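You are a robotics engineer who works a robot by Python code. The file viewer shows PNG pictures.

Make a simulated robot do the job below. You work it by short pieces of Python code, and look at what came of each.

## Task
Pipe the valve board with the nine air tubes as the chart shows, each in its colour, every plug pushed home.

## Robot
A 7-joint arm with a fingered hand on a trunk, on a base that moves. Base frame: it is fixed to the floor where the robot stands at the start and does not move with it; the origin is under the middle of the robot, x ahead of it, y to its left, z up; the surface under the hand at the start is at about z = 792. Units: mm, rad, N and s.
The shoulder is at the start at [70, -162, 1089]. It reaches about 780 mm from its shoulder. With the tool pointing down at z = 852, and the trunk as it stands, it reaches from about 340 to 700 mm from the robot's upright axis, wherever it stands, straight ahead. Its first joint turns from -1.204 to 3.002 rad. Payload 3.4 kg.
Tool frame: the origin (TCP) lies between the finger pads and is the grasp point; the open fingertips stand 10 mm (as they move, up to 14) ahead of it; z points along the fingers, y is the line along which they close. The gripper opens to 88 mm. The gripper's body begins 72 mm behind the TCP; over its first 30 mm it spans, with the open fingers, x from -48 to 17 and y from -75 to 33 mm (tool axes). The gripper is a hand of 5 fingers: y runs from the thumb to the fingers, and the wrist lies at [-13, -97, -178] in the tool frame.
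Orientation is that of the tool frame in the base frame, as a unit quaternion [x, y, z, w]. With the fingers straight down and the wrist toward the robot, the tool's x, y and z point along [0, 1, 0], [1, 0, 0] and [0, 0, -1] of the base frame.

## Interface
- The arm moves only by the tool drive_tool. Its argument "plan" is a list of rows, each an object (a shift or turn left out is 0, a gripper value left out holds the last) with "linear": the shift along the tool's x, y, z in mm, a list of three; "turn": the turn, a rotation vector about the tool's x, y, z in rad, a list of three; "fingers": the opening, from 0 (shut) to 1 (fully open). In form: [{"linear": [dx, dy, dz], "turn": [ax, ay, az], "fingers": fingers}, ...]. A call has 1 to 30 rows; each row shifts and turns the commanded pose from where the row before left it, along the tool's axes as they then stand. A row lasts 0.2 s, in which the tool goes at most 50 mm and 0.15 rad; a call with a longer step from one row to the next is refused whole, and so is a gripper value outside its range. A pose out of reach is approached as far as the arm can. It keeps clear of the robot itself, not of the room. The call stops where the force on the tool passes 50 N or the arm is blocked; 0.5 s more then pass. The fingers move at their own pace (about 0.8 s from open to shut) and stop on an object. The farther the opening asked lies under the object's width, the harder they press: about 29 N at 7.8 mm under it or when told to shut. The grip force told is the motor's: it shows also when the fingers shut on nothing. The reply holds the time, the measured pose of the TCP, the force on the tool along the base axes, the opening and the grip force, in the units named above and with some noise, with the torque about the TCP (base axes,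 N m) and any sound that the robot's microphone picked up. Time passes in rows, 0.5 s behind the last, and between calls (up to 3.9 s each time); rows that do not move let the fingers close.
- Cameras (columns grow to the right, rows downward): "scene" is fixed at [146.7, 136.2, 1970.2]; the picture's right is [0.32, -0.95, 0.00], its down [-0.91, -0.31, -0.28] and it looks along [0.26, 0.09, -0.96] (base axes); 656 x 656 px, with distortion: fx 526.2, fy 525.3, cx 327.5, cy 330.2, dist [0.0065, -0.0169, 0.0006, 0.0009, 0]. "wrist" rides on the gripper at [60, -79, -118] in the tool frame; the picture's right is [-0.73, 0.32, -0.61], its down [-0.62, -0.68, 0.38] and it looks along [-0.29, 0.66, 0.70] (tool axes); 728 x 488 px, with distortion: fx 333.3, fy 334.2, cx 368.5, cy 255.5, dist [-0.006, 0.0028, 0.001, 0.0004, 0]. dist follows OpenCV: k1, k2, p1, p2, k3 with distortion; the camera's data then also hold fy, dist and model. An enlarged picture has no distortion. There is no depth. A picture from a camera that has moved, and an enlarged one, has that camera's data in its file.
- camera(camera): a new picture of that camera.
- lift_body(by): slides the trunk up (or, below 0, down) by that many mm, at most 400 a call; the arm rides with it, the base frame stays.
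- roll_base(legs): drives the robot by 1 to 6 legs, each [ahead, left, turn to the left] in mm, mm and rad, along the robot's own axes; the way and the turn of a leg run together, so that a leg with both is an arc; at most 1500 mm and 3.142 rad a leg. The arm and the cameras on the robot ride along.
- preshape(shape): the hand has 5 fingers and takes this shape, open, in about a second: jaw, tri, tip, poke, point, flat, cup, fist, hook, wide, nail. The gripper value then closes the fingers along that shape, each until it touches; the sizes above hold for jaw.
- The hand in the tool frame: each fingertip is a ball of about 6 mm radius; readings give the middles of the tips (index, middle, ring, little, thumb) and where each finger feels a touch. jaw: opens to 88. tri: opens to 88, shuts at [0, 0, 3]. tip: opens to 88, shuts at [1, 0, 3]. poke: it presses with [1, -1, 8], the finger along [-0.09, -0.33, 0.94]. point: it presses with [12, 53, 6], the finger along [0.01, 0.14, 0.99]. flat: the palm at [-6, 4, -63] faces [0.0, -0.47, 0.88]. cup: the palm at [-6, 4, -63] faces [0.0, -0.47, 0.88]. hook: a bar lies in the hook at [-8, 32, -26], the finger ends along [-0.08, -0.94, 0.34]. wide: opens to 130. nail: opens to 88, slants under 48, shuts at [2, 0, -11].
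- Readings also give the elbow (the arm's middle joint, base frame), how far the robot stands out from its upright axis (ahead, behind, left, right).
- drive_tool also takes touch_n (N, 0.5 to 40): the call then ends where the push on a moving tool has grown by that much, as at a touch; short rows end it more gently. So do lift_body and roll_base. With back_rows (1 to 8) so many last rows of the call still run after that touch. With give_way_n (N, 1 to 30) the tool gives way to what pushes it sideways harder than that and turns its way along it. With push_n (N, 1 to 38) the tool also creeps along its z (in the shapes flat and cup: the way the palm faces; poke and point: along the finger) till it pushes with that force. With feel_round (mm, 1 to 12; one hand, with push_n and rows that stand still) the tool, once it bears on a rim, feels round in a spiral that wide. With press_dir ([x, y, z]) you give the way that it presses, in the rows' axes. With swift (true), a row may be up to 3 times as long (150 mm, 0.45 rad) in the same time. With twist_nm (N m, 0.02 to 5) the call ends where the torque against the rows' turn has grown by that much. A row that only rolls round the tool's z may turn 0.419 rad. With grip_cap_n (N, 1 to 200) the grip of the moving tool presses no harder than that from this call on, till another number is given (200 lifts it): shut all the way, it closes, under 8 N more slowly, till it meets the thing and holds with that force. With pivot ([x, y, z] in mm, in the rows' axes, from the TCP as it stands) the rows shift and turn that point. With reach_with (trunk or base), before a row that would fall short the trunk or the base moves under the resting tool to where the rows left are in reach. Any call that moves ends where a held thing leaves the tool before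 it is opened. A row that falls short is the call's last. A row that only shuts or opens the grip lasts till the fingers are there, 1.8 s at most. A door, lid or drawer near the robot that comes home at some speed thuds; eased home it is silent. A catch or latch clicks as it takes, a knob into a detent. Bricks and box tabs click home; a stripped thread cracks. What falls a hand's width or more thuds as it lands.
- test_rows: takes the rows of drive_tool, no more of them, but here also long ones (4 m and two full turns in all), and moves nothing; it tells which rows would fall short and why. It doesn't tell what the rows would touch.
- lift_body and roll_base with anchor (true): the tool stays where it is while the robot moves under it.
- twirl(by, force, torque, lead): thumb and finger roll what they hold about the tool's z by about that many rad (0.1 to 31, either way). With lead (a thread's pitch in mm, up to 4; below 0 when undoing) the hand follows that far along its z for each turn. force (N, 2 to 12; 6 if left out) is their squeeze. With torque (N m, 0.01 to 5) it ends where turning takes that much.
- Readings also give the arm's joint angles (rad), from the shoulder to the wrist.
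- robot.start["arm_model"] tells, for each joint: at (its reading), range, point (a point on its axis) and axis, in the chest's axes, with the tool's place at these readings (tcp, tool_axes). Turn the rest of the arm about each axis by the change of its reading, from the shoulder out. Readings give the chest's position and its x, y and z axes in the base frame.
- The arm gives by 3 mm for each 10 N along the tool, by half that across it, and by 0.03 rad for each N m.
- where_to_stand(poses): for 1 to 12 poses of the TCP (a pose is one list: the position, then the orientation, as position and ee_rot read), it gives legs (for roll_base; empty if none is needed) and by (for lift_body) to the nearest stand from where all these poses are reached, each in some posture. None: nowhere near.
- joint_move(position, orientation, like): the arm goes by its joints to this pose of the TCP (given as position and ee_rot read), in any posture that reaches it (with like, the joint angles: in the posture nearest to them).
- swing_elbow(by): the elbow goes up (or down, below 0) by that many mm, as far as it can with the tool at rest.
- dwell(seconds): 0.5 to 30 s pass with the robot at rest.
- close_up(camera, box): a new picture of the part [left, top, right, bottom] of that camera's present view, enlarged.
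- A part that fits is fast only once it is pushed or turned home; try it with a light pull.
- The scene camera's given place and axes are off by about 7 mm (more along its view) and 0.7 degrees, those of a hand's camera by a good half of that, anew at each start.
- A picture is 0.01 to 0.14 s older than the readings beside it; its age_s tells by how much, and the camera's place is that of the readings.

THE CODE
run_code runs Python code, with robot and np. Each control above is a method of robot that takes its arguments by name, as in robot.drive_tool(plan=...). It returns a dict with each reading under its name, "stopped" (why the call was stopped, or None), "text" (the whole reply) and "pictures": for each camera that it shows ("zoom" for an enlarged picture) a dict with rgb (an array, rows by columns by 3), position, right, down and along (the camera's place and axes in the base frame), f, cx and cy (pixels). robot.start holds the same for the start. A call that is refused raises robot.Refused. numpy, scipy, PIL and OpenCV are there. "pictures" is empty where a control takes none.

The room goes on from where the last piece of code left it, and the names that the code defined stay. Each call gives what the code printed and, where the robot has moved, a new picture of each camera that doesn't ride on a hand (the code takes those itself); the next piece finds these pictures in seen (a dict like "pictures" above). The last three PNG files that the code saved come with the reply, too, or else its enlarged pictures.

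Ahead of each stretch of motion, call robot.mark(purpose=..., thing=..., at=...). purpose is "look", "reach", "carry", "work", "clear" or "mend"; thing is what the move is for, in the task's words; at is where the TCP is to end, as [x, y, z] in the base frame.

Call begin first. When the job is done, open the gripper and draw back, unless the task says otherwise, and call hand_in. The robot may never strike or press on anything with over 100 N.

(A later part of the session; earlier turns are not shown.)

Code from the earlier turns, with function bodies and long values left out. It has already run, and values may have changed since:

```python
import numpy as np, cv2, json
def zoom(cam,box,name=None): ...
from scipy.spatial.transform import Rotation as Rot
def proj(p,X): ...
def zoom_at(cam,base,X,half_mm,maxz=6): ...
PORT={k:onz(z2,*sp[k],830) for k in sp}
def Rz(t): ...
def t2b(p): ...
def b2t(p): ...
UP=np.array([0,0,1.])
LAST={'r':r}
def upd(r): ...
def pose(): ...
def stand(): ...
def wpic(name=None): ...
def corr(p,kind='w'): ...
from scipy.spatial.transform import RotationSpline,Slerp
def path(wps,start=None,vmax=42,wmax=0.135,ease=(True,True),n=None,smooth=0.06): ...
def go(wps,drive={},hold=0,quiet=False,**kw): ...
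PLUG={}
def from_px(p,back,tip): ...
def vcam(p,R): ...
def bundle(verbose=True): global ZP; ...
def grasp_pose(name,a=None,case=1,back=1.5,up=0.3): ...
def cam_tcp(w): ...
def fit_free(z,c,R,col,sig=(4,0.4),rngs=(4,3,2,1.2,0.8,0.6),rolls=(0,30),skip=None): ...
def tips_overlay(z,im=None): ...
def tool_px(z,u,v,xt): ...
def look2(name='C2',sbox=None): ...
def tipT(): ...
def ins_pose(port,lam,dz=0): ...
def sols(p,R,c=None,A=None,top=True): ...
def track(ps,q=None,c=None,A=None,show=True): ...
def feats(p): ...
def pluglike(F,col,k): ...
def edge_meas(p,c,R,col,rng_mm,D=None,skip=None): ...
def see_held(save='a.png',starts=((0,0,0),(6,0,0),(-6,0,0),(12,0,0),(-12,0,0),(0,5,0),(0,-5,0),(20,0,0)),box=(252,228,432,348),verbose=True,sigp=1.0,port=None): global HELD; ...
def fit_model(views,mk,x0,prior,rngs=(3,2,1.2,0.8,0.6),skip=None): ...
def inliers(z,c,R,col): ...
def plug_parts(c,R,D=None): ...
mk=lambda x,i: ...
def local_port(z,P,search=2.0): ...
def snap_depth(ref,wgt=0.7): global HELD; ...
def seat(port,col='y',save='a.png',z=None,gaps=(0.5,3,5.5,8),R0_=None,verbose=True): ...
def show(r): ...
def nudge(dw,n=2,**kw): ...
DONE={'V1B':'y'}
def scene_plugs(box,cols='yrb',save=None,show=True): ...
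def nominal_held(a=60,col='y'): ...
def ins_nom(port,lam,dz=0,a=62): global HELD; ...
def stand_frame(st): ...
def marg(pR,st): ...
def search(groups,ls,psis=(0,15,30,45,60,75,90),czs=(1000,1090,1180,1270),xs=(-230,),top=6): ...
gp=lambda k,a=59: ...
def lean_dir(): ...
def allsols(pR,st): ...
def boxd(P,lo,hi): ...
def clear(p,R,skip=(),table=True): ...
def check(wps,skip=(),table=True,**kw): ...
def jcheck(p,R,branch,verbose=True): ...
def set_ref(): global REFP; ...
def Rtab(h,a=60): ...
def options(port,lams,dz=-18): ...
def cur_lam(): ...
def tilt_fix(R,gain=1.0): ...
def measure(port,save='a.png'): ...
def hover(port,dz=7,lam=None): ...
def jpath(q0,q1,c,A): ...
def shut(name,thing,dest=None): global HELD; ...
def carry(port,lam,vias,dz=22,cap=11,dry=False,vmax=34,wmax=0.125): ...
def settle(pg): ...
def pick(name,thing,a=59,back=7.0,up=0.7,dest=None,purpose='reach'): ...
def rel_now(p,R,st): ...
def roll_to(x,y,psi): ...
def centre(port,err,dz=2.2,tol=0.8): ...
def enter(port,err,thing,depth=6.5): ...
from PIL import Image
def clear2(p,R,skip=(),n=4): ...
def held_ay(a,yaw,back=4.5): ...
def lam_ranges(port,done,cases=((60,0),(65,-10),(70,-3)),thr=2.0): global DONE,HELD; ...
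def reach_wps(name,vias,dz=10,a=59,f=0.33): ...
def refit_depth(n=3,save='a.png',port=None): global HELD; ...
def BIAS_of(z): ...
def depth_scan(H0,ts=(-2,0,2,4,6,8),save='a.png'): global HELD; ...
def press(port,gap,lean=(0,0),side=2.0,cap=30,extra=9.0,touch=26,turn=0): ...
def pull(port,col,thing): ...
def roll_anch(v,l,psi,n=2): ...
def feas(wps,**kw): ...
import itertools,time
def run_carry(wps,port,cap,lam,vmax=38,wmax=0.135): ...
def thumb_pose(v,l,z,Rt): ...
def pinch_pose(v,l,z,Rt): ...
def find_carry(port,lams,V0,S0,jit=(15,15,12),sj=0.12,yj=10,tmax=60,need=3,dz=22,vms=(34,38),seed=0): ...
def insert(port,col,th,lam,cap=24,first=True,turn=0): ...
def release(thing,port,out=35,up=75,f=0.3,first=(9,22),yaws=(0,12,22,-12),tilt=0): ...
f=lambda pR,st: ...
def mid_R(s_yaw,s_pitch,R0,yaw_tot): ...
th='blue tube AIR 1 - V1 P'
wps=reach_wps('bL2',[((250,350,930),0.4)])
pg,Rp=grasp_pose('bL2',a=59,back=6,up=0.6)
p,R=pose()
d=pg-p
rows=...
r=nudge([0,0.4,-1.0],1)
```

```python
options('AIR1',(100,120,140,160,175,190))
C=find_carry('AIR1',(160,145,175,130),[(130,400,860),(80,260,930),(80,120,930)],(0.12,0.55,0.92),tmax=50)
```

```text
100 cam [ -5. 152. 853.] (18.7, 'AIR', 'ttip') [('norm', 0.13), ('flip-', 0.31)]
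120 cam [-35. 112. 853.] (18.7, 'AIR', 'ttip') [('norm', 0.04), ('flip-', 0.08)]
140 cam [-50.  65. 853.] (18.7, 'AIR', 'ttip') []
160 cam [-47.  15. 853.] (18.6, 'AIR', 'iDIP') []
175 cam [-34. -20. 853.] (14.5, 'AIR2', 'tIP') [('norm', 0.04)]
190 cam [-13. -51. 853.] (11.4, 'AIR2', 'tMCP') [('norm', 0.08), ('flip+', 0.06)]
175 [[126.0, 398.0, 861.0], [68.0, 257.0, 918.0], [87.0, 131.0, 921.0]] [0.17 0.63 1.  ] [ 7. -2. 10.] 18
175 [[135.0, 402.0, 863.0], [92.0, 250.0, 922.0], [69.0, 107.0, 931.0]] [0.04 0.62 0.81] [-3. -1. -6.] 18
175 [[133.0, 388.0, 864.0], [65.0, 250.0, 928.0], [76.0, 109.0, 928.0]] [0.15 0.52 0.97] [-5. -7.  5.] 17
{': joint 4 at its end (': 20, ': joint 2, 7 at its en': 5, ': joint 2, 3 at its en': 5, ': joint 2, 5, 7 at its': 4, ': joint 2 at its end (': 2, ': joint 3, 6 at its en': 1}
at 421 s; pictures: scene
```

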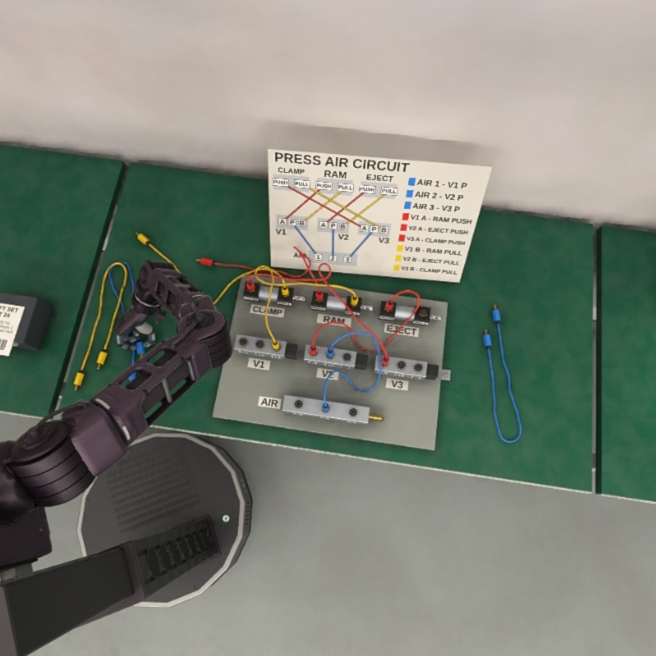

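```python
for a in (61,68,76):
    for lam in (80,90,100,110,165,180,195): print(a,lam,f(ins_nom('AIR1',lam,-14,a),stand()))
C2=find_carry('AIR1',(90,100,80),[(150,400,860),(150,270,935),(115,120,935)],(0.12,0.55,0.92),tmax=50)
```

```text
61 80 [('norm', 0.17, [-0.9, 0.3, 0.5, 2.1, 2.5, 1.2, -2.8]), ('flip-', 0.38, [-0.7, -0.0, 0.8, 2.1, -0.6, -1.0, -0.0])]
61 90 [('norm', 0.19, [-1.0, 0.2, 0.6, 2.1, 2.5, 1.0, -2.8]), ('flip-', 0.36, [-0.8, 0.0, 0.8, 2.1, -0.6, -0.8, 0.0])]
61 100 [('norm', 0.13, [-1.0, 0.2, 0.6, 2.1, 2.5, 0.8, -2.8]), ('flip-', 0.26, [-0.9, 0.0, 0.8, 2.1, -0.5, -0.6, -0.0])]
61 110 [('norm', 0.07, [-1.1, 0.2, 0.7, 2.1, 2.5, 0.5, -2.8]), ('flip-', 0.16, [-1.0, 0.1, 0.8, 2.1, -0.5, -0.4, 0.0])]
61 165 []
61 180 [('norm', 0.06, [1.8, 2.5, -2.5, 1.4, -0.1, 1.0, -0.4])]
61 195 [('norm', 0.08, [1.9, 2.4, -2.5, 1.2, -0.4, 1.3, -0.3]), ('flip+', 0.08, [1.9, 2.4, -2.5, 1.2, 2.8, -1.3, 2.8])]
68 80 [('norm', 0.16, [-0.8, 0.2, 0.5, 2.1, 2.4, 1.2, -2.8]), ('flip-', 0.39, [-0.7, 0.0, 0.7, 2.1, -0.8, -1.0, 0.1])]
68 90 [('norm', 0.2, [-0.9, 0.2, 0.5, 2.1, 2.3, 1.0, -2.8]), ('flip-', 0.39, [-0.8, -0.0, 0.7, 2.1, -0.8, -0.8, 0.1])]
68 100 [('norm', 0.16, [-1.0, 0.1, 0.6, 2.1, 2.3, 0.7, -2.8]), ('flip-', 0.28, [-0.9, 0.0, 0.7, 2.1, -0.8, -0.6, 0.1])]
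68 110 [('norm', 0.14, [-1.0, 0.1, 0.7, 2.1, 2.3, 0.4, -2.9]), ('flip-', 0.22, [-0.9, 0.0, 0.8, 2.1, -0.8, -0.4, 0.1])]
68 165 []
68 180 [('norm', 0.02, [1.9, 2.5, -2.5, 1.3, -0.1, 1.1, -0.5]), ('flip+', 0.01, [-1.1, 0.5, 0.8, 1.3, 2.8, -1.1, 2.8])]
68 195 [('norm', 0.0, [2.0, 2.4, -2.5, 1.1, -0.3, 1.4, -0.5]), ('flip+', 0.0, [2.0, 2.4, -2.5, 1.1, 2.9, -1.4, 2.7])]
76 80 [('norm', 0.14, [-0.8, 0.2, 0.5, 2.0, 2.2, 1.2, -2.9]), ('flip-', 0.38, [-0.7, 0.0, 0.6, 2.0, -1.0, -1.0, 0.1])]
76 90 [('norm', 0.25, [-0.9, 0.2, 0.5, 2.0, 2.2, 1.1, -2.8]), ('flip-', 0.4, [-0.7, -0.0, 0.7, 2.0, -1.0, -0.8, 0.2])]
76 100 [('norm', 0.23, [-0.9, 0.1, 0.6, 2.0, 2.1, 0.7, -2.8]), ('flip-', 0.33, [-0.8, -0.0, 0.7, 2.0, -1.1, -0.6, 0.3])]
76 110 [('norm', 0.25, [-0.9, -0.0, 0.7, 2.0, 1.9, 0.4, -2.7]), ('flip-', 0.25, [-0.9, -0.0, 0.7, 2.0, -1.2, -0.4, 0.4])]
76 165 [('norm', 0.04, [-1.1, 0.3, 0.8, 1.5, -0.2, 0.9, -0.5])]
76 180 [('norm', 0.08, [-1.1, 0.5, 0.8, 1.2, -0.3, 1.2, -0.5]), ('flip+', 0.04, [-1.1, 0.5, 0.8, 1.2, 2.8, -1.2, 2.7])]
76 195 []
{': joint 4 at its end (': 68}
at 421 s; pictures: scene
```

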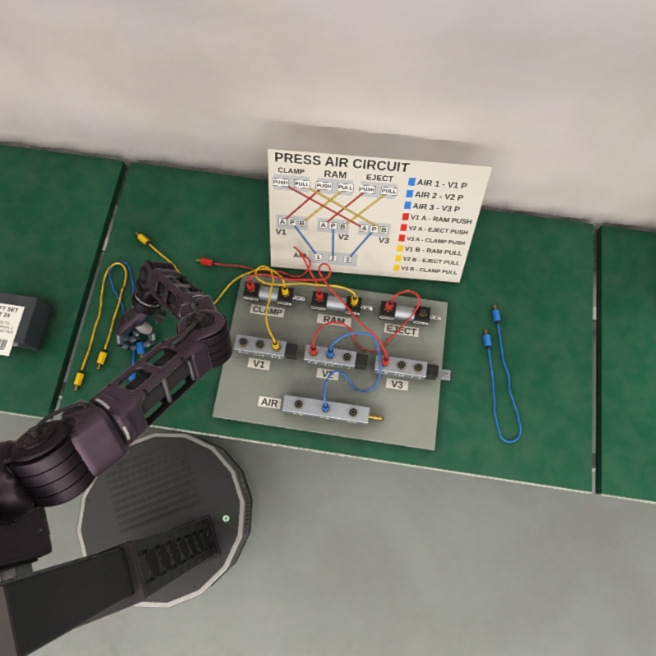

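```python
def search2(groups,ls,psis,czs,xs=(-233,),top=6):
    res=[]
    for st in itertools.product(xs,ls,psis,czs):
        ms=[]
        for g in groups:
            b=[max([(s[1],s[0],i) for s in allsols(q,st)]+[(-1,'',i)]) for i,q in enumerate(g)];ms.append(max(b))
            if ms[-1][0]<0:break
        res.append((min(x[0] for x in ms),st,ms))
    res.sort(key=lambda t:-t[0])
    for x in res[:top]:print(x)
    return res
G=[[ins_nom('AIR1',l,-14,68) for l in (100,130,160,185)],[gp('bL1')],[ins_nom('V1P',l,-14,68) for l in (100,125,150)]]
res=search2(G,ls=(350,400,447,500),psis=(-15,0,10,20,30),czs=(1150,1220,1290),top=10)
print([x for x in res if x[1][1]==447 and x[1][3]==1220])
```

```text
(0.51, (-233, 500, 20, 1290), [(0.51, 'flip-', 0), (0.54, 'norm', 0), (0.65, 'norm', 2)])
(0.5, (-233, 400, 10, 1290), [(0.55, 'flip-', 0), (0.5, 'norm', 0), (0.76, 'flip-', 2)])
(0.48, (-233, 400, 0, 1220), [(0.58, 'norm', 2), (0.48, 'norm', 0), (0.53, 'norm', 2)])
(0.48, (-233, 447, 10, 1290), [(0.57, 'flip-', 0), (0.48, 'norm', 0), (0.81, 'norm', 2)])
(0.48, (-233, 500, 10, 1220), [(0.5, 'flip-', 0), (0.48, 'norm', 0), (0.68, 'norm', 2)])
(0.47, (-233, 350, 20, 1290), [(0.47, 'flip-', 0), (0.59, 'norm', 0), (0.68, 'flip-', 2)])
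(0.46, (-233, 350, 0, 1220), [(0.7, 'norm', 3), (0.46, 'norm', 0), (0.49, 'flip-', 2)])
(0.46, (-233, 400, 20, 1290), [(0.46, 'flip-', 0), (0.58, 'norm', 0), (0.66, 'flip-', 1)])
(0.46, (-233, 447, 10, 1220), [(0.46, 'norm', 1), (0.51, 'norm', 0), (0.56, 'norm', 2)])
(0.46, (-233, 447, 20, 1290), [(0.46, 'flip-', 0), (0.58, 'norm', 0), (0.64, 'flip-', 1)])
[(0.46, (-233, 447, 10, 1220), [(0.46, 'norm', 1), (0.51, 'norm', 0), (0.56, 'norm', 2)]), (0.45, (-233, 447, 0, 1220), [(0.55, 'norm', 2), (0.45, 'norm', 0), (0.6, 'norm', 2)]), (0.4, (-233, 447, 20, 1220), [(0.4, 'flip-', 0), (0.59, 'norm', 0), (0.55, 'norm', 2)]), (0.31, (-233, 447, -15, 1220), [(0.77, 'norm', 2), (0.31, 'norm', 0), (0.7, 'flip-', 2)]), (0.31, (-233, 447, 30, 1220), [(0.31, 'flip-', 0), (0.66, 'norm', 0), (0.46, 'flip-', 0)])]
at 421 s; pictures: none, as the robot has not moved
```

```python
p,R=pose()
wps=[(t2b((160,428,830)),mid_R(0,0.08,R,0)),(t2b((140,415,895)),mid_R(0,0.35,R,0))]
print(feas(wps))
robot.mark(purpose='carry',thing=th,at=ins_pose('AIR1',160,22)[0].tolist())
if feas(wps)[0]:
    r=go(wps,drive=dict(grip_cap_n=21),vmax=30,quiet=True);show(r)
    r=roll_to(-233,447,0);print(b2t(pose()[0]),r['joint angles'])
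    z=see_held('a.png');set_ref()
    C=find_carry('AIR1',(160,150,170,140),[(82,120,925)],(0.8,),tmax=40)
```

```text
(True, 7, 'every row is in reach')
[262.8, 615.0, 895.2] [0.2, 0.5, -0.3] 9.5 9.0 None [2.1, 9.1, -12.2] [0.4, -12.1, -12.6] {'touch': [[2.0, 6.1, -10.4], None, None, None, [1.1, -7.8, -10.9]]}
[228.7, 418.5, 893.7] [0.0, 0.0, -0.1] 9.5 9.0 None [2.1, 9.1, -12.2] [0.4, -12.1, -12.6] {'touch': [[3.4, 6.0, -10.6], None, None, None, [0.5, -8.1, -10.8]]}
stand [-234.49  445.35   -0.85 1219.3 ]
[ 69.54 228.78 893.7 ] [0.691, 1.443, -1.213, 2.194, 1.703, -0.75, -0.939]
held c [  7.68  -1.43 -10.29] a 64.9 yaw -2.1 hexx [-0.15 -0.96  0.25] tip [32.12 -2.43  1.15] +- [0.01 0.02 0.04] (94, 0.02, -0.03) [83, 83, 83, 83, 83] | world axis [-0.9  -0.06 -0.43]
pinch on axis [  3.01  -1.24 -12.48] behind centre 5.2
160 [[82.0, 120.0, 925.0]] [0.8] [0.] 12
{}
at 425 s; pictures: scene, a.png
```

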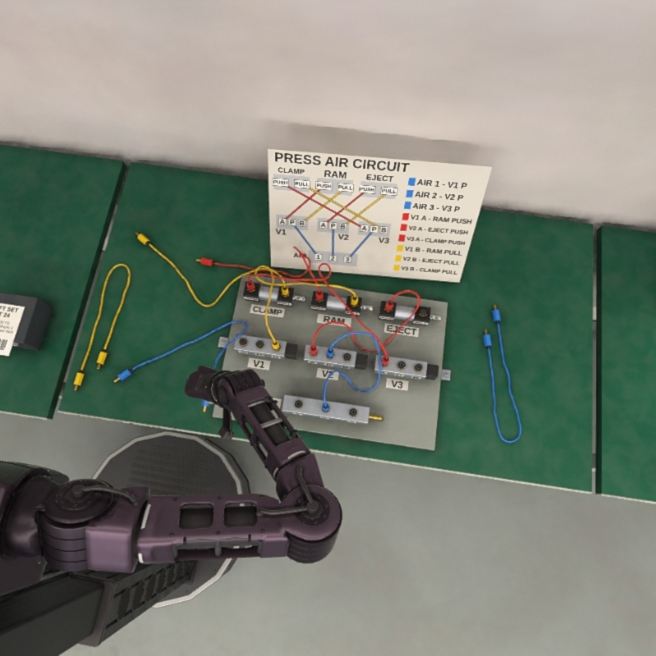

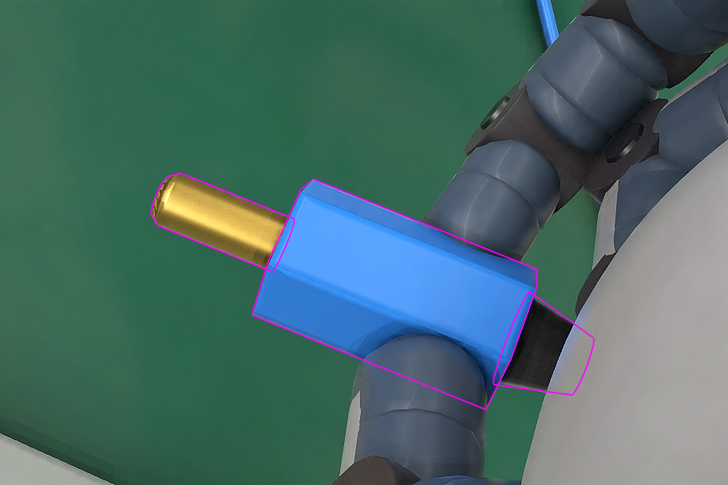

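```python
ok=run_carry(C[0][1],'AIR1',21,160)
```

```text
(28.5, 'AIR2', 'tIP') True 12
[296.7, 240.8, 893.2] [0.5, -0.7, -0.5] 9.6 8.6 None [2.1, 9.1, -12.2] [0.0, -11.5, -12.6] {'touch': [[1.5, 4.1, -10.5], None, None, None, [1.1, -7.2, -10.5]]}
[1.545, 1.765, -2.58, 1.899, 1.147, 0.627, -1.311] elbow [-215.18  -18.22 1201.2 ]
held c [  7.13  -2.39 -10.57] a 67.6 yaw -7.7 hexx [-0.24 -0.94  0.24] tip [31.86 -6.01 -0.36] +- [0.05 0.15 0.22] (85, 0.04, -0.12) [66, 66, 65, 64, 64] | world axis [-0.07 -0.09 -0.99] tip-port [ 0.15 -5.02 24.43]
pinch on axis [  2.92  -1.78 -12.31] behind centre 4.6
152 cam [-49.  44. 830.] (15.8, 'AIR', 'ttip') [('norm', 0.63), ('flip-', 0.49), ('flip+', 0.4)]
160 cam [-48.  24. 830.] (15.8, 'AIR', 'ttip') [('norm', 0.57), ('flip-', 0.51), ('flip+', 0.34)]
168 cam [-43.   5. 830.] (15.8, 'AIR', 'ttip') [('norm', 0.53), ('flip-', 0.51), ('flip+', 0.25)]
at 429 s; pictures: scene, a.png, b.png
```

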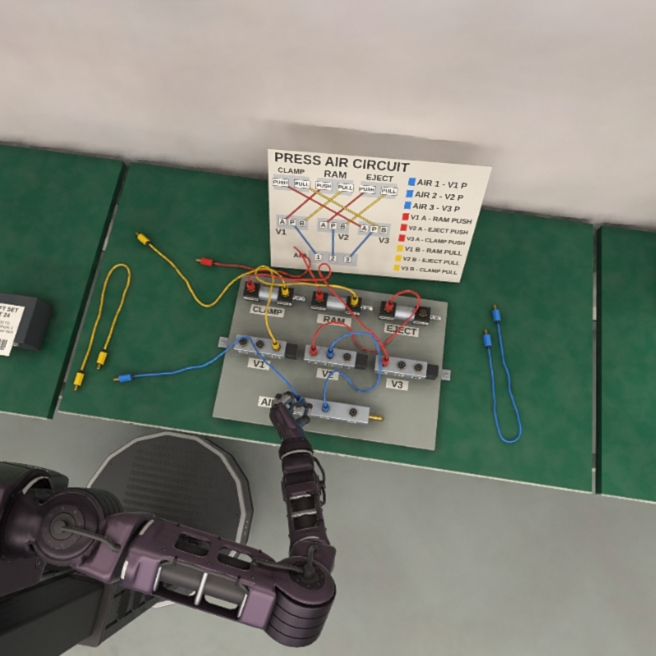

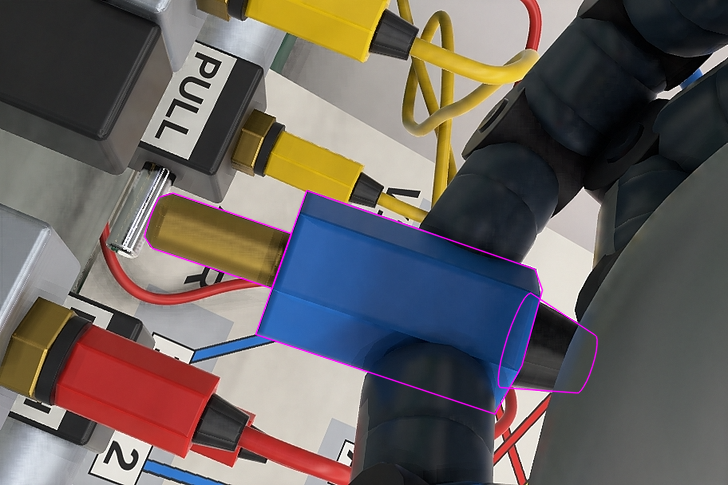

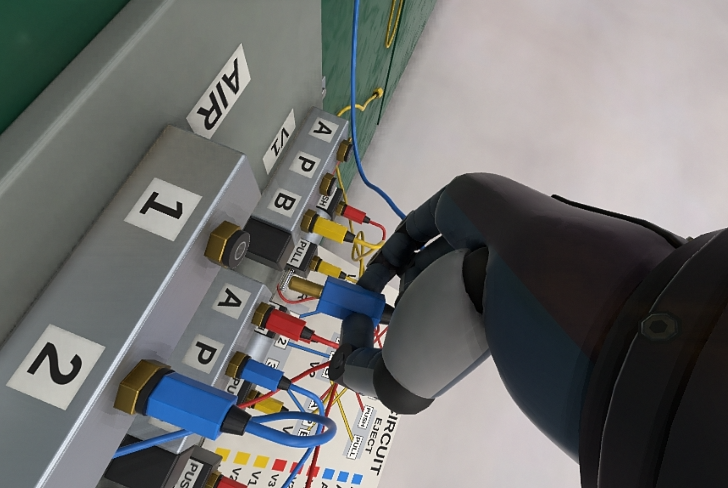

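```python
print(feas([ins_pose('AIR1',155,7),ins_pose('AIR1',155,-22)],vmax=8))
ok=insert('AIR1','b',th,155);print(ok)
```

```text
(True, 9, 'every row is in reach')
held c [  7.88  -2.17 -10.68] a 68.4 yaw -3.4 hexx [-0.17 -0.94  0.28] tip [32.94 -3.77 -0.75] +- [0.14 0.3  0.45] (73, 0.03, -0.13) [63, 63, 63, 63, 62] | world axis [ 0.01  0.07 -1.  ] tip-port [2.55 4.86 3.63]
depth snap 0.3 ring [-0.23  0.61 -0.23] 6.5 tip error [2.96 4.29 3.88]
held c [  7.68  -1.92 -10.18] a 72.0 yaw -5.4 hexx [-0.2  -0.93  0.32] tip [33.24 -4.44 -1.85] +- [0.19 0.43 0.65] (79, 0.05, -0.13) [62, 62, 62, 61, 60] | world axis [-0.06  0.02 -1.  ] tip-port [-2.45 -0.29  3.32]
depth snap -0.7 ring [ 0.05 -0.27  0.7 ] 6.0 tip error [-2.88 -0.13  2.58]
held c [  7.72  -2.03 -10.25] a 72.2 yaw -5.2 hexx [-0.26 -0.78  0.57] tip [33.33 -4.49 -2.03] +- [0.15 0.33 0.5 ] (84, 0.04, -0.13) [65, 64, 64, 64, 64] | world axis [-0.07  0.03 -1.  ] tip-port [ 0.23 -0.15  3.03]
depth snap -0.5 ring [-0.11  0.05  1.06] 5.7 tip error [ 0.02 -0.28  1.94]
[295.7, 241.3, 867.5] [0.7, 0.3, -1.0] 13.7 8.5 stopped in row 4: the force on the tool changed by as much as was asked; the commanded pose now lies on the row's line, as far along as the tool got [3.8, 8.4, -10.8] [1.4, -12.8, -12.3] {'touch': [[4.1, 5.8, -10.9], None, None, None, [2.6, -8.1, -10.7]], 'stopped in row 4': "the force on the tool changed by as much as was asked; the commanded pose now lies on the row's line, as far along as the tool got"}
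depth about 1.5 drift [-1.6  0.4]
gap 13.3 lean of top (deg) [7.6  1.57] shift [0.19 0.07] (67, 0.06, -0.15) [(46, 13.3), (46, 12.9), (46, 12.9), (45, 12.9)]
NOT IN
False
at 434 s; pictures: scene, a.png, b.png
```

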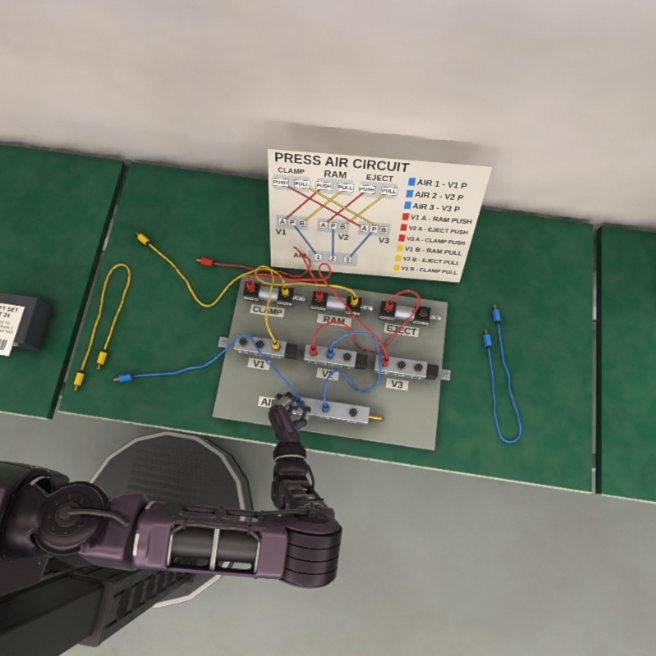

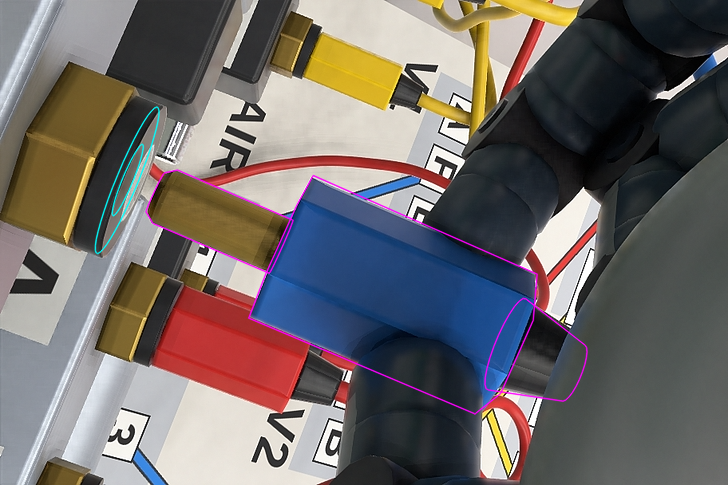

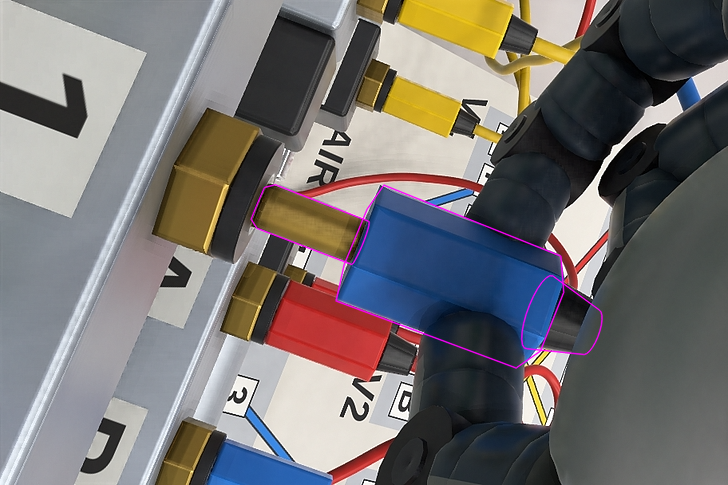

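```python
err=measure('AIR1');print(LAST['r']['joint angles'])
p,R=pose();zw=corr(zoom_at('wrist',corr(wpic()),PORT['AIR1']+UP*2,12));im=zw['rgb'].copy();a=np.linspace(0,2*np.pi,40)
for rr in(3.9,8):cv2.polylines(im,[(proj(zw,PORT['AIR1']+rr*np.c_[np.cos(a),np.sin(a),0*a])*8).astype(np.int32)],True,(0,255,255),1,cv2.LINE_AA,3)
Image.fromarray(im).save('b.png');Image.fromarray(zw['rgb']).save('c.png')
```

```text
held c [  8.34  -1.54 -10.07] a 76.5 yaw -10.7 hexx [-0.26 -0.91  0.33] tip [34.14 -6.57 -3.89] +- [0.27 0.98 1.58] (75, 0.04, -0.13) [53, 51, 50, 49, 49] | world axis [-0.16 -0.04 -0.99] tip-port [-1.23 -0.33 -1.35]
ring not trusted [ 0.67 -1.75  0.71] 2.6953375339508057
depth snap -1.5 ring [0. 0. 0.] 2.7 tip error [-2.11 -0.56 -1.45]
[1.258, 1.527, -2.569, 1.854, 1.529, 1.038, -1.539]
at 434 s; pictures: a.png, b.png, c.png
```

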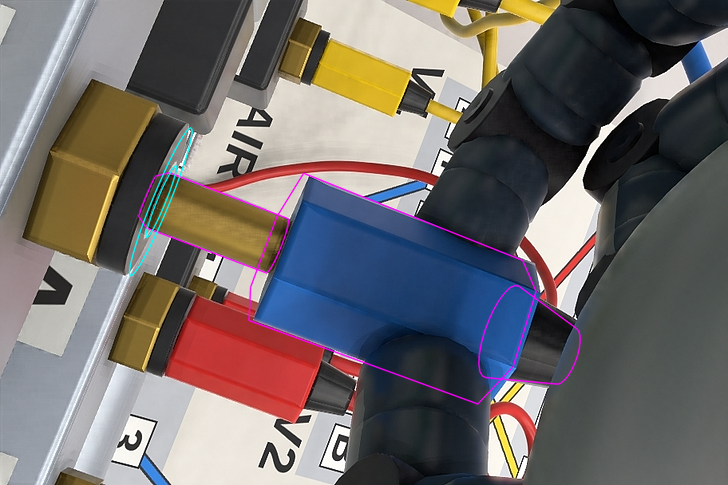

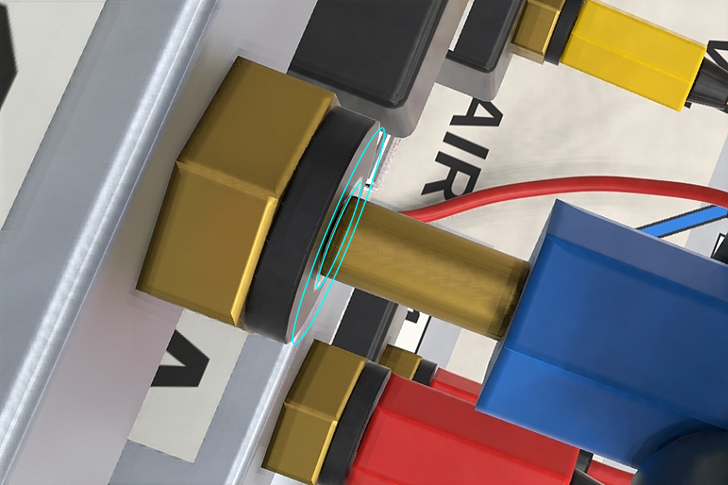

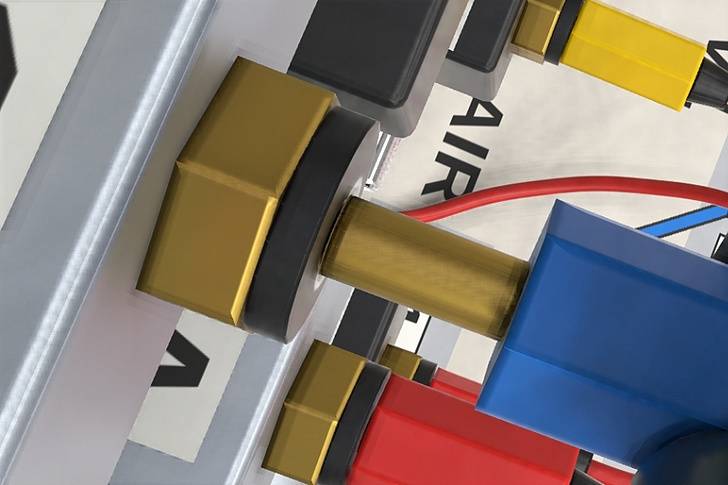

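```python
p0,R0p=pose();Rn=tilt_fix(R0p,0.8);robot.mark(purpose='mend',thing=th,at=p0.tolist())
r=go([(p0+R0p@tipT()+np.array([1.5,0.3,3.8])-Rn@tipT(),Rn)],vmax=4,wmax=0.04,quiet=True,hold=1);show(r);print(r['joint angles'])
ok=insert('AIR1','b',th,155,first=False);print(ok)
```

```text
[293.6, 239.9, 874.0] [-0.1, -0.6, -0.1] 9.3 8.0 None [3.8, 8.7, -11.0] [1.4, -12.8, -12.3] {'touch': [[3.9, 5.8, -10.6], None, None, None, [1.6, -8.1, -10.9]]}
[1.08, 1.466, -2.478, 1.794, 1.506, 1.26, -1.531]
held c [  7.66  -1.78 -10.62] a 70.7 yaw -4.5 hexx [-0.18 -0.94  0.3 ] tip [33.07 -3.89 -1.74] +- [0.02 0.07 0.11] (79, 0.02, -0.14) [66, 65, 65, 65, 65] | world axis [ 0.09  0.07 -0.99] tip-port [2.21 0.15 3.96]
ring not trusted [-0.54  1.15  0.2 ] 2.6664721965789795
depth snap -0.2 ring [0. 0. 0.] 2.7 tip error [2.08 0.12 3.93]
held c [  7.58  -1.61 -10.35] a 70.5 yaw -4.2 hexx [-0.18 -0.94  0.29] tip [32.96 -3.57 -1.35] +- [0.03 0.09 0.12] (79, 0.03, -0.13) [66, 66, 65, 65, 65] | world axis [ 0.05  0.04 -1.  ] tip-port [1.23 2.15 2.51]
depth snap -0.5 ring [-0.43  1.02 -0.04] 5.3 tip error [1.35 1.06 2.49]
held c [  7.56  -1.59 -10.33] a 70.6 yaw -4.2 hexx [-0.18 -0.94  0.29] tip [32.96 -3.59 -1.4 ] +- [0.04 0.1  0.15] (79, 0.03, -0.13) [65, 65, 65, 65, 65] | world axis [ 0.05  0.04 -1.  ] tip-port [ 1.41 -0.7   1.89]
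depth snap -0.6 ring [ 0.43 -0.87 -0.31] 4.4 tip error [0.66 0.08 2.13]
[292.4, 241.3, 865.3] [0.4, 0.9, 0.0] 15.8 7.7 stopped in row 5: the force on the tool changed by as much as was asked; the commanded pose now lies on the row's line, as far along as the tool got [5.0, 9.5, -10.6] [1.3, -11.1, -12.2] {'touch': [[4.0, 6.1, -9.6], None, None, None, [3.0, -8.4, -10.2]], 'stopped in row 5': "the force on the tool changed by as much as was asked; the commanded pose now lies on the row's line, as far along as the tool got"}
depth about 3.9 drift [-1.5  0.8]
gap 8.1 lean of top (deg) [-2.42 -1.82] shift [ 0.14 -0.28] (52, 0.04, -0.17) [(46, 8.1), (46, 8.1), (46, 8.1), (45, 8.1)]
[294.7, 240.8, 852.1] [3.7, 0.4, 14.1] 23.9 7.8 None [2.5, 8.9, -10.6] [-1.7, -10.1, -11.9] {'touch': [[3.2, 6.9, -10.5], None, None, None, [-0.4, -6.8, -11.0]], 'heard': 'snap'}
[295.3, 238.7, 855.3] [1.6, 1.7, -6.3] 24.4 7.4 None [2.5, 8.9, -10.6] [0.9, -11.3, -11.9] {'touch': [[3.7, 6.7, -10.1], None, None, None, [1.4, -7.2, -11.1]]}
gap 3.1 lean of top (deg) [ 1.08 -1.17] shift [ 0.08 -0.25] (21, 0.03, -0.0) [(23, 3.1), (23, -0.6), (21, 0.2), (21, -0.4)]
NOT SURE
False
at 442 s; pictures: scene, b.png, a.png
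```

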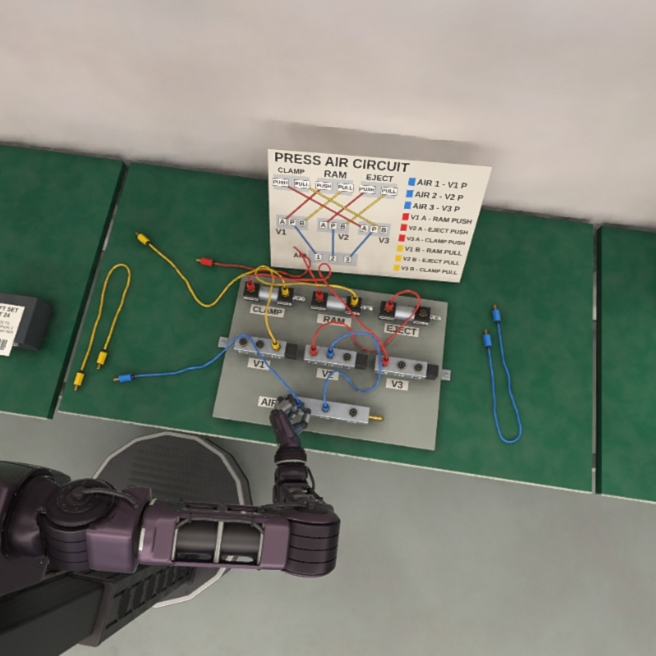

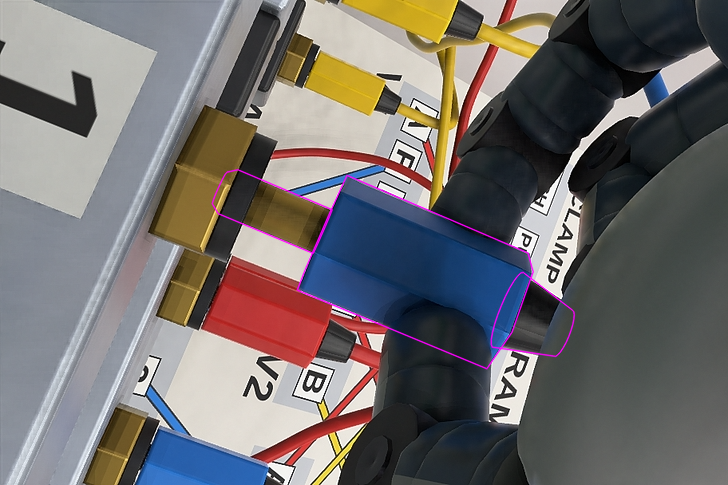

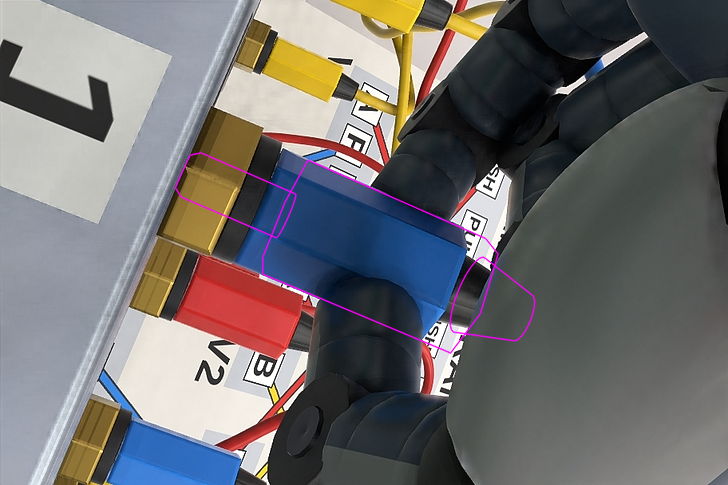

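```python
DONE['AIR1']='b'
r=release(th,'AIR1',first=(12,20),out=35,up=70,yaws=(0,12,-12,22))
S=scene_plugs([50,300,190,440],save='b.png')
Image.fromarray(zoom('scene',[190,290,350,450])['rgb']).save('c.png')
```

```text
yaw 0 clear (25.1, 'AIR', 'ttip') every row is in reach

time: 445.7 | position: [259.2, 249.4, 929.2] | force: [-0.9, -0.2, 0.2] | torque: [0.01, 0.01, -0.03] | opening: 26.4 | grip_force: 0.1 | joint angles: [0.756, 1.745, -2.059, 2.087, 1.426, 1.058, -1.614] | stopped: None
    joints allow a turn about the tool's z of : [0.349, -0.698]
0 y table [134.32 518.2 ] hdg 178 (94, 0.1, 0.24) 126
1 y table [ 77.94 556.42] hdg 180 (99, 0.13, 0.1) 140
2 b table [ 97.31 451.31] hdg 108 (115, 0.09, 0.32) 157
at 446 s; pictures: scene, b.png, c.png
```

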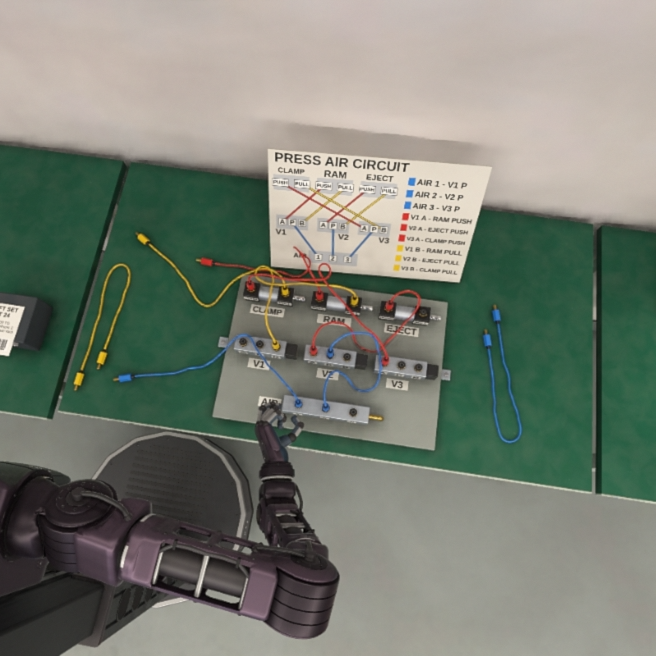

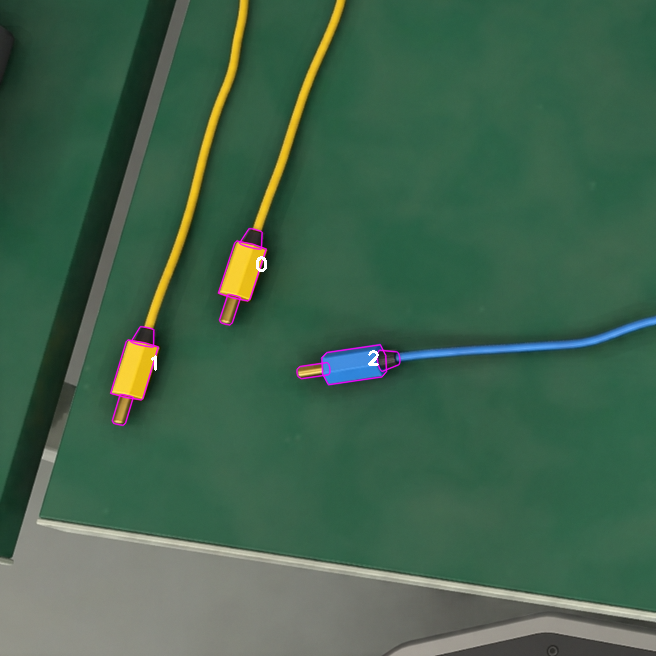

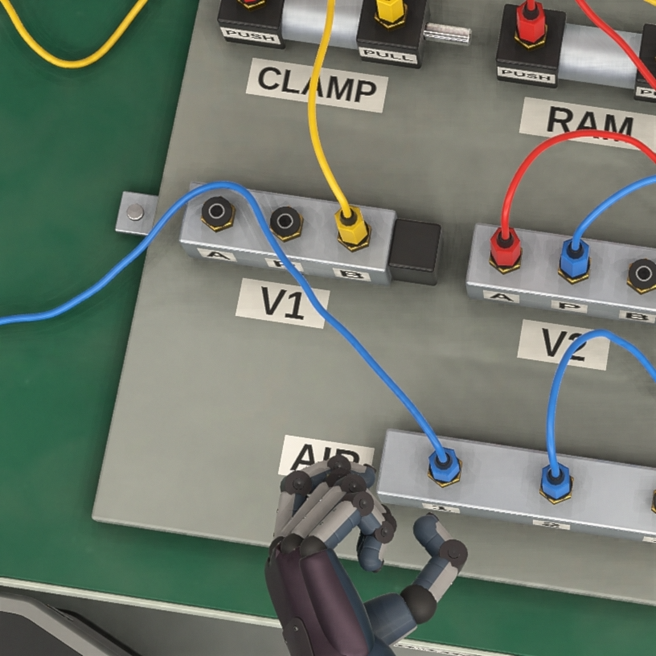

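```python
for k,i in (('A2',0),('A1',1),('bL1',2)): PLUG[k]=S[i]
print(f(gp('bL1'),stand()))
for lam in (100,120,140,155): print(lam,f(ins_nom('V1P',lam,-14,68),stand()))
def find_reach(name,V0,S0,jit=(25,25,15),sj=0.2,yj=15,tmax=50,need=2,a=59,seed=0,mincl=8):
    p,R=pose();rng=np.random.default_rng(seed);U=rng.uniform;t0=time.time();out=[];k=0;bad={}
    pg,Rp=grasp_pose(name,a=a,back=7,up=0.7);sl=Slerp([0,1],Rot.from_matrix([R,Rp]))
    while time.time()-t0<tmax and len(out)<need:
        s=min(1,k/4);k+=1
        V=[np.array(v)+s*U(-1,1,3)*jit for v in V0];Sh=np.maximum.accumulate(np.clip(np.array(S0)+s*U(-1,1,len(S0))*sj,0,1));Y=s*U(-1,1,len(S0))*yj
        wps=reach_wps(name,[(v,Rz(np.radians(y))@sl(f_).as_matrix()) for v,f_,y in zip(V,Sh,Y)],a=a)
        if min(clear(q,Rq)[0] for q,Rq,_ in path(wps)[1])<mincl: bad['clear']=bad.get('clear',0)+1;continue
        ok,n,t=feas(wps)
        if ok and feas(wps+[(pg,Rp)],vmax=36)[0]:
            out.append(wps);print(np.round(V).tolist(),Sh.round(2),Y.round(),n)
            if k==1:break
        elif not ok: kk=t[t.find(':',20):][:22];bad[kk]=bad.get(kk,0)+1
    print(bad);return out
W=find_reach('bL1',[(80,270,925)],(0.5,))
if W: check(W[0])
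```

```text
[('norm', 0.25, [-0.1, 0.5, -0.6, 2.0, -2.6, 0.8, -2.6]), ('flip-', 0.52, [0.9, 0.7, -2.0, 2.0, -0.2, -0.6, 2.1]), ('flip+', 0.52, [0.6, 0.8, -1.6, 2.0, 0.0, -0.6, 1.7])]
100 [('flip-', 0.08, [0.0, 0.5, -0.5, 1.9, -0.8, -1.3, 0.1])]
120 [('norm', 0.21, [0.2, 0.9, -0.9, 2.0, 2.5, 1.2, -2.8]), ('flip-', 0.53, [-0.2, 0.5, -0.3, 2.0, -0.7, -0.9, -0.1])]
140 [('norm', 0.49, [0.5, 1.2, -1.3, 2.0, 2.3, 0.9, -2.5]), ('flip-', 0.54, [0.3, 1.1, -1.2, 2.0, -0.8, -0.9, 0.6]), ('flip+', 0.54, [-0.3, 0.4, 0.0, 2.0, 0.0, -0.4, -0.9])]
155 [('norm', 0.61, [0.8, 1.2, -1.8, 1.9, 2.0, 0.8, -2.1]), ('flip-', 0.61, [0.8, 1.2, -1.8, 1.9, -1.1, -0.8, 1.0]), ('flip+', 0.61, [-0.3, 0.8, -0.1, 1.9, 0.3, -0.2, -0.9])]
{': joint 4 at its end (': 89, ': joint 1, 2 at its en': 3, ': joint 1, 4 at its en': 1}
at 446 s; pictures: scene
```

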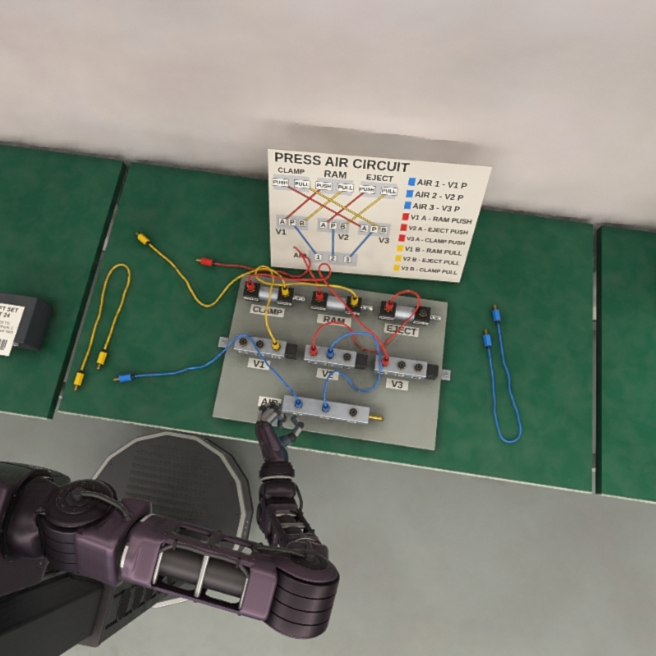

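```python
W=find_reach('bL1',[(90,140,935),(150,330,870)],(0.45,0.85),jit=(50,40,20),sj=0.25,yj=30,tmax=70,need=3)
for w_ in W: check(w_)
```

```text
[[104.0, 133.0, 924.0], [167.0, 332.0, 864.0]] [0.44 1.  ] [20. -6.] 21
[[103.0, 174.0, 933.0], [195.0, 330.0, 867.0]] [0.51 1.  ] [27. -2.] 21
[[99.0, 144.0, 947.0], [156.0, 313.0, 867.0]] [0.61 0.91] [28. -8.] 21
{': joint 1 at its end (': 3, ': joint 1, 2 at its en': 3, ': joint 4 at its end (': 4, ': joint 3, 5 at its en': 1}
21 rows | every row is in reach | clear (10.6, 'table', 'ttip') row 20 | track {'q': [-0.12, 0.41, -0.53, 2.04, 0.54, -0.92, 0.44], 'margin': 0.28, 'end': 0.48, 'step': 0.73, 'cost': 9.56, 'elbow': 925.03}
21 rows | every row is in reach | clear (10.6, 'table', 'ttip') row 20 | track {'q': [-0.04, 0.53, -0.68, 2.04, 0.5, -0.85, 0.61], 'margin': 0.24, 'end': 0.48, 'step': 0.32, 'cost': 5.44, 'elbow': 937.75}
21 rows | every row is in reach | clear (10.6, 'table', 'ttip') row 20 | track {'q': [-0.08, 0.47, -0.6, 2.04, 0.52, -0.88, 0.52], 'margin': 0.28, 'end': 0.48, 'step': 0.58, 'cost': 7.1, 'elbow': 930.97}
at 446 s; pictures: scene
```

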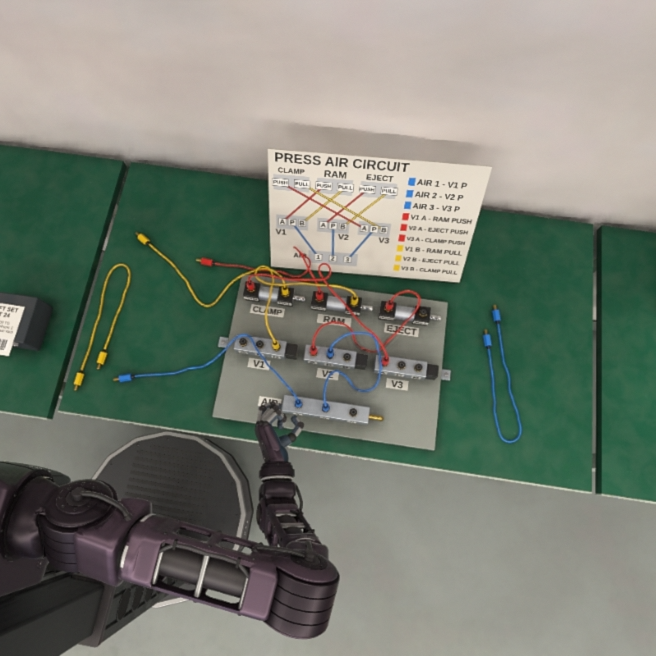

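```python
def go_pick(name,wps,thing,dest,back=6,up=0.4,a=59):
    robot.mark(purpose='reach',thing=thing,at=grasp_pose(name,a=a,back=back,up=up)[0].tolist())
    r=go(wps,quiet=True,hold=1);show(r);print(r['joint angles'])
    Image.fromarray(wpic()['rgb']).save('b.png')
    if not r['stopped'] and np.linalg.norm(pose()[0]-wps[-1][0])<6: return pick(name,thing,dest=dest,up=up,back=back,a=a)
    print('NOT THERE');return False
ok=go_pick('bL1',W[1],th,ins_nom('V1P',140,22)[0])
```

```text
[217.9, 640.6, 786.1] [-0.3, -1.0, 1.3] 0.0 28.3 None [1.4, 19.9, -10.1] [1.9, -20.9, -10.5] {}
[-0.08, 0.475, -0.611, 2.033, 0.52, -0.876, 0.529]
bL1 wrist [216.81 642.83 787.  ] 118.4 d [-0.2   0.37] 0.6 (110, 0.07, 0.07)
[218.1, 642.1, 777.5] [1.1, -0.4, 0.4] 0.0 28.3 None [1.4, 19.9, -10.1] [1.9, -20.9, -10.5] {'touch': [None, [-9.1, -1.1, -21.1], None, None, None]}
off [0.28 0.49 0.61]
[217.9, 642.0, 777.2] [0.8, 0.2, 0.2] 5.2 10.7 None [3.2, 9.1, -11.2] [1.9, -14.0, -11.0] {'mean force': [0.23, 0.09, 0.25], 'touch': [[3.6, 5.2, -12.2], None, None, None, [0.7, -10.1, -9.3]]}
[219.9, 642.2, 789.9] [0.1, 0.1, 0.5] 9.0 8.0 None [3.3, 7.6, -10.9] [1.9, -14.0, -11.0] {'touch': [[3.0, 4.8, -10.8], None, None, None, [1.5, -10.1, -9.0]]}
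held c [  8.27  -3.2  -10.79] a 60.7 yaw 1.5 hexx [ 0.35 -0.72 -0.59] tip [31.82 -2.49  2.4 ] +- [0.01 0.02 0.04] (83, 0.02, -0.04) [70, 70, 70, 70, 70] | world axis [-0.46  0.89  0.03]
pinch on axis [  3.59  -3.34 -13.4 ] behind centre 5.4
deeper than the tips by 2.2
at 456 s; pictures: scene, b.png, a.png
```

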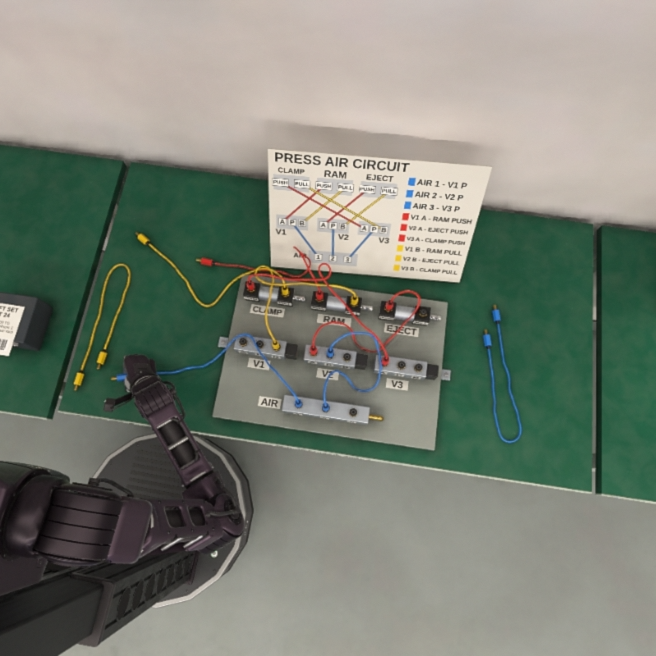

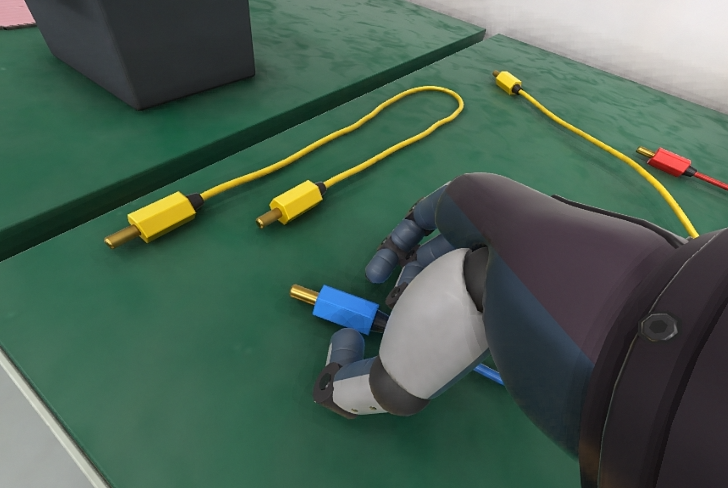

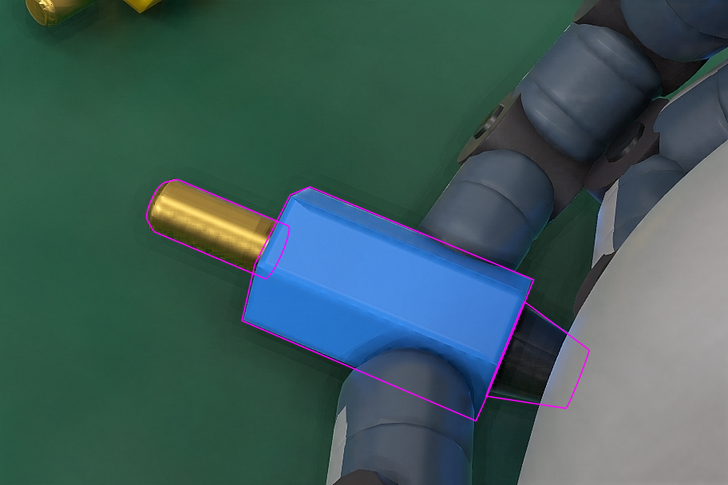

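```python
r=upd(robot.lift_body(by=90));show(r);print(stand())
options('V1P',(120,135,150))
C=find_carry('V1P',(140,150,130),[(100,480,965),(85,400,1010),(150,220,985)],(0.15,0.4,0.85),jit=(20,15,15),sj=0.15,yj=15,tmax=60)
```

```text
[217.5, 641.6, 880.3] [0.6, 0.2, 0.2] 9.3 7.9 None [3.3, 7.6, -10.9] [1.9, -14.0, -11.0] {'touch': [[3.1, 4.2, -10.6], None, None, None, [1.4, -10.1, -10.4]]}
[-233.92  447.38   -0.88 1303.4 ]
120 cam [ 85. 219. 857.] (14.6, 'V1B', 'ttip') [('norm', 0.41), ('flip-', 0.79)]
135 cam [ 73. 184. 857.] (10.9, 'V1B', 'ttip') [('norm', 0.54), ('flip-', 0.85), ('flip+', 0.69)]
150 cam [ 70. 147. 857.] (7.6, 'V1B', 'tIP') [('norm', 0.86), ('flip-', 0.91), ('flip+', 0.91)]
{': joint 4, 6 at its en': 64, ': joint 4 at its end (': 22, ': joint 3, 6 at its en': 2, ': joint 3, 4, 6 at its': 7, ': joint 6 at its end (': 1}
at 458 s; pictures: scene
```

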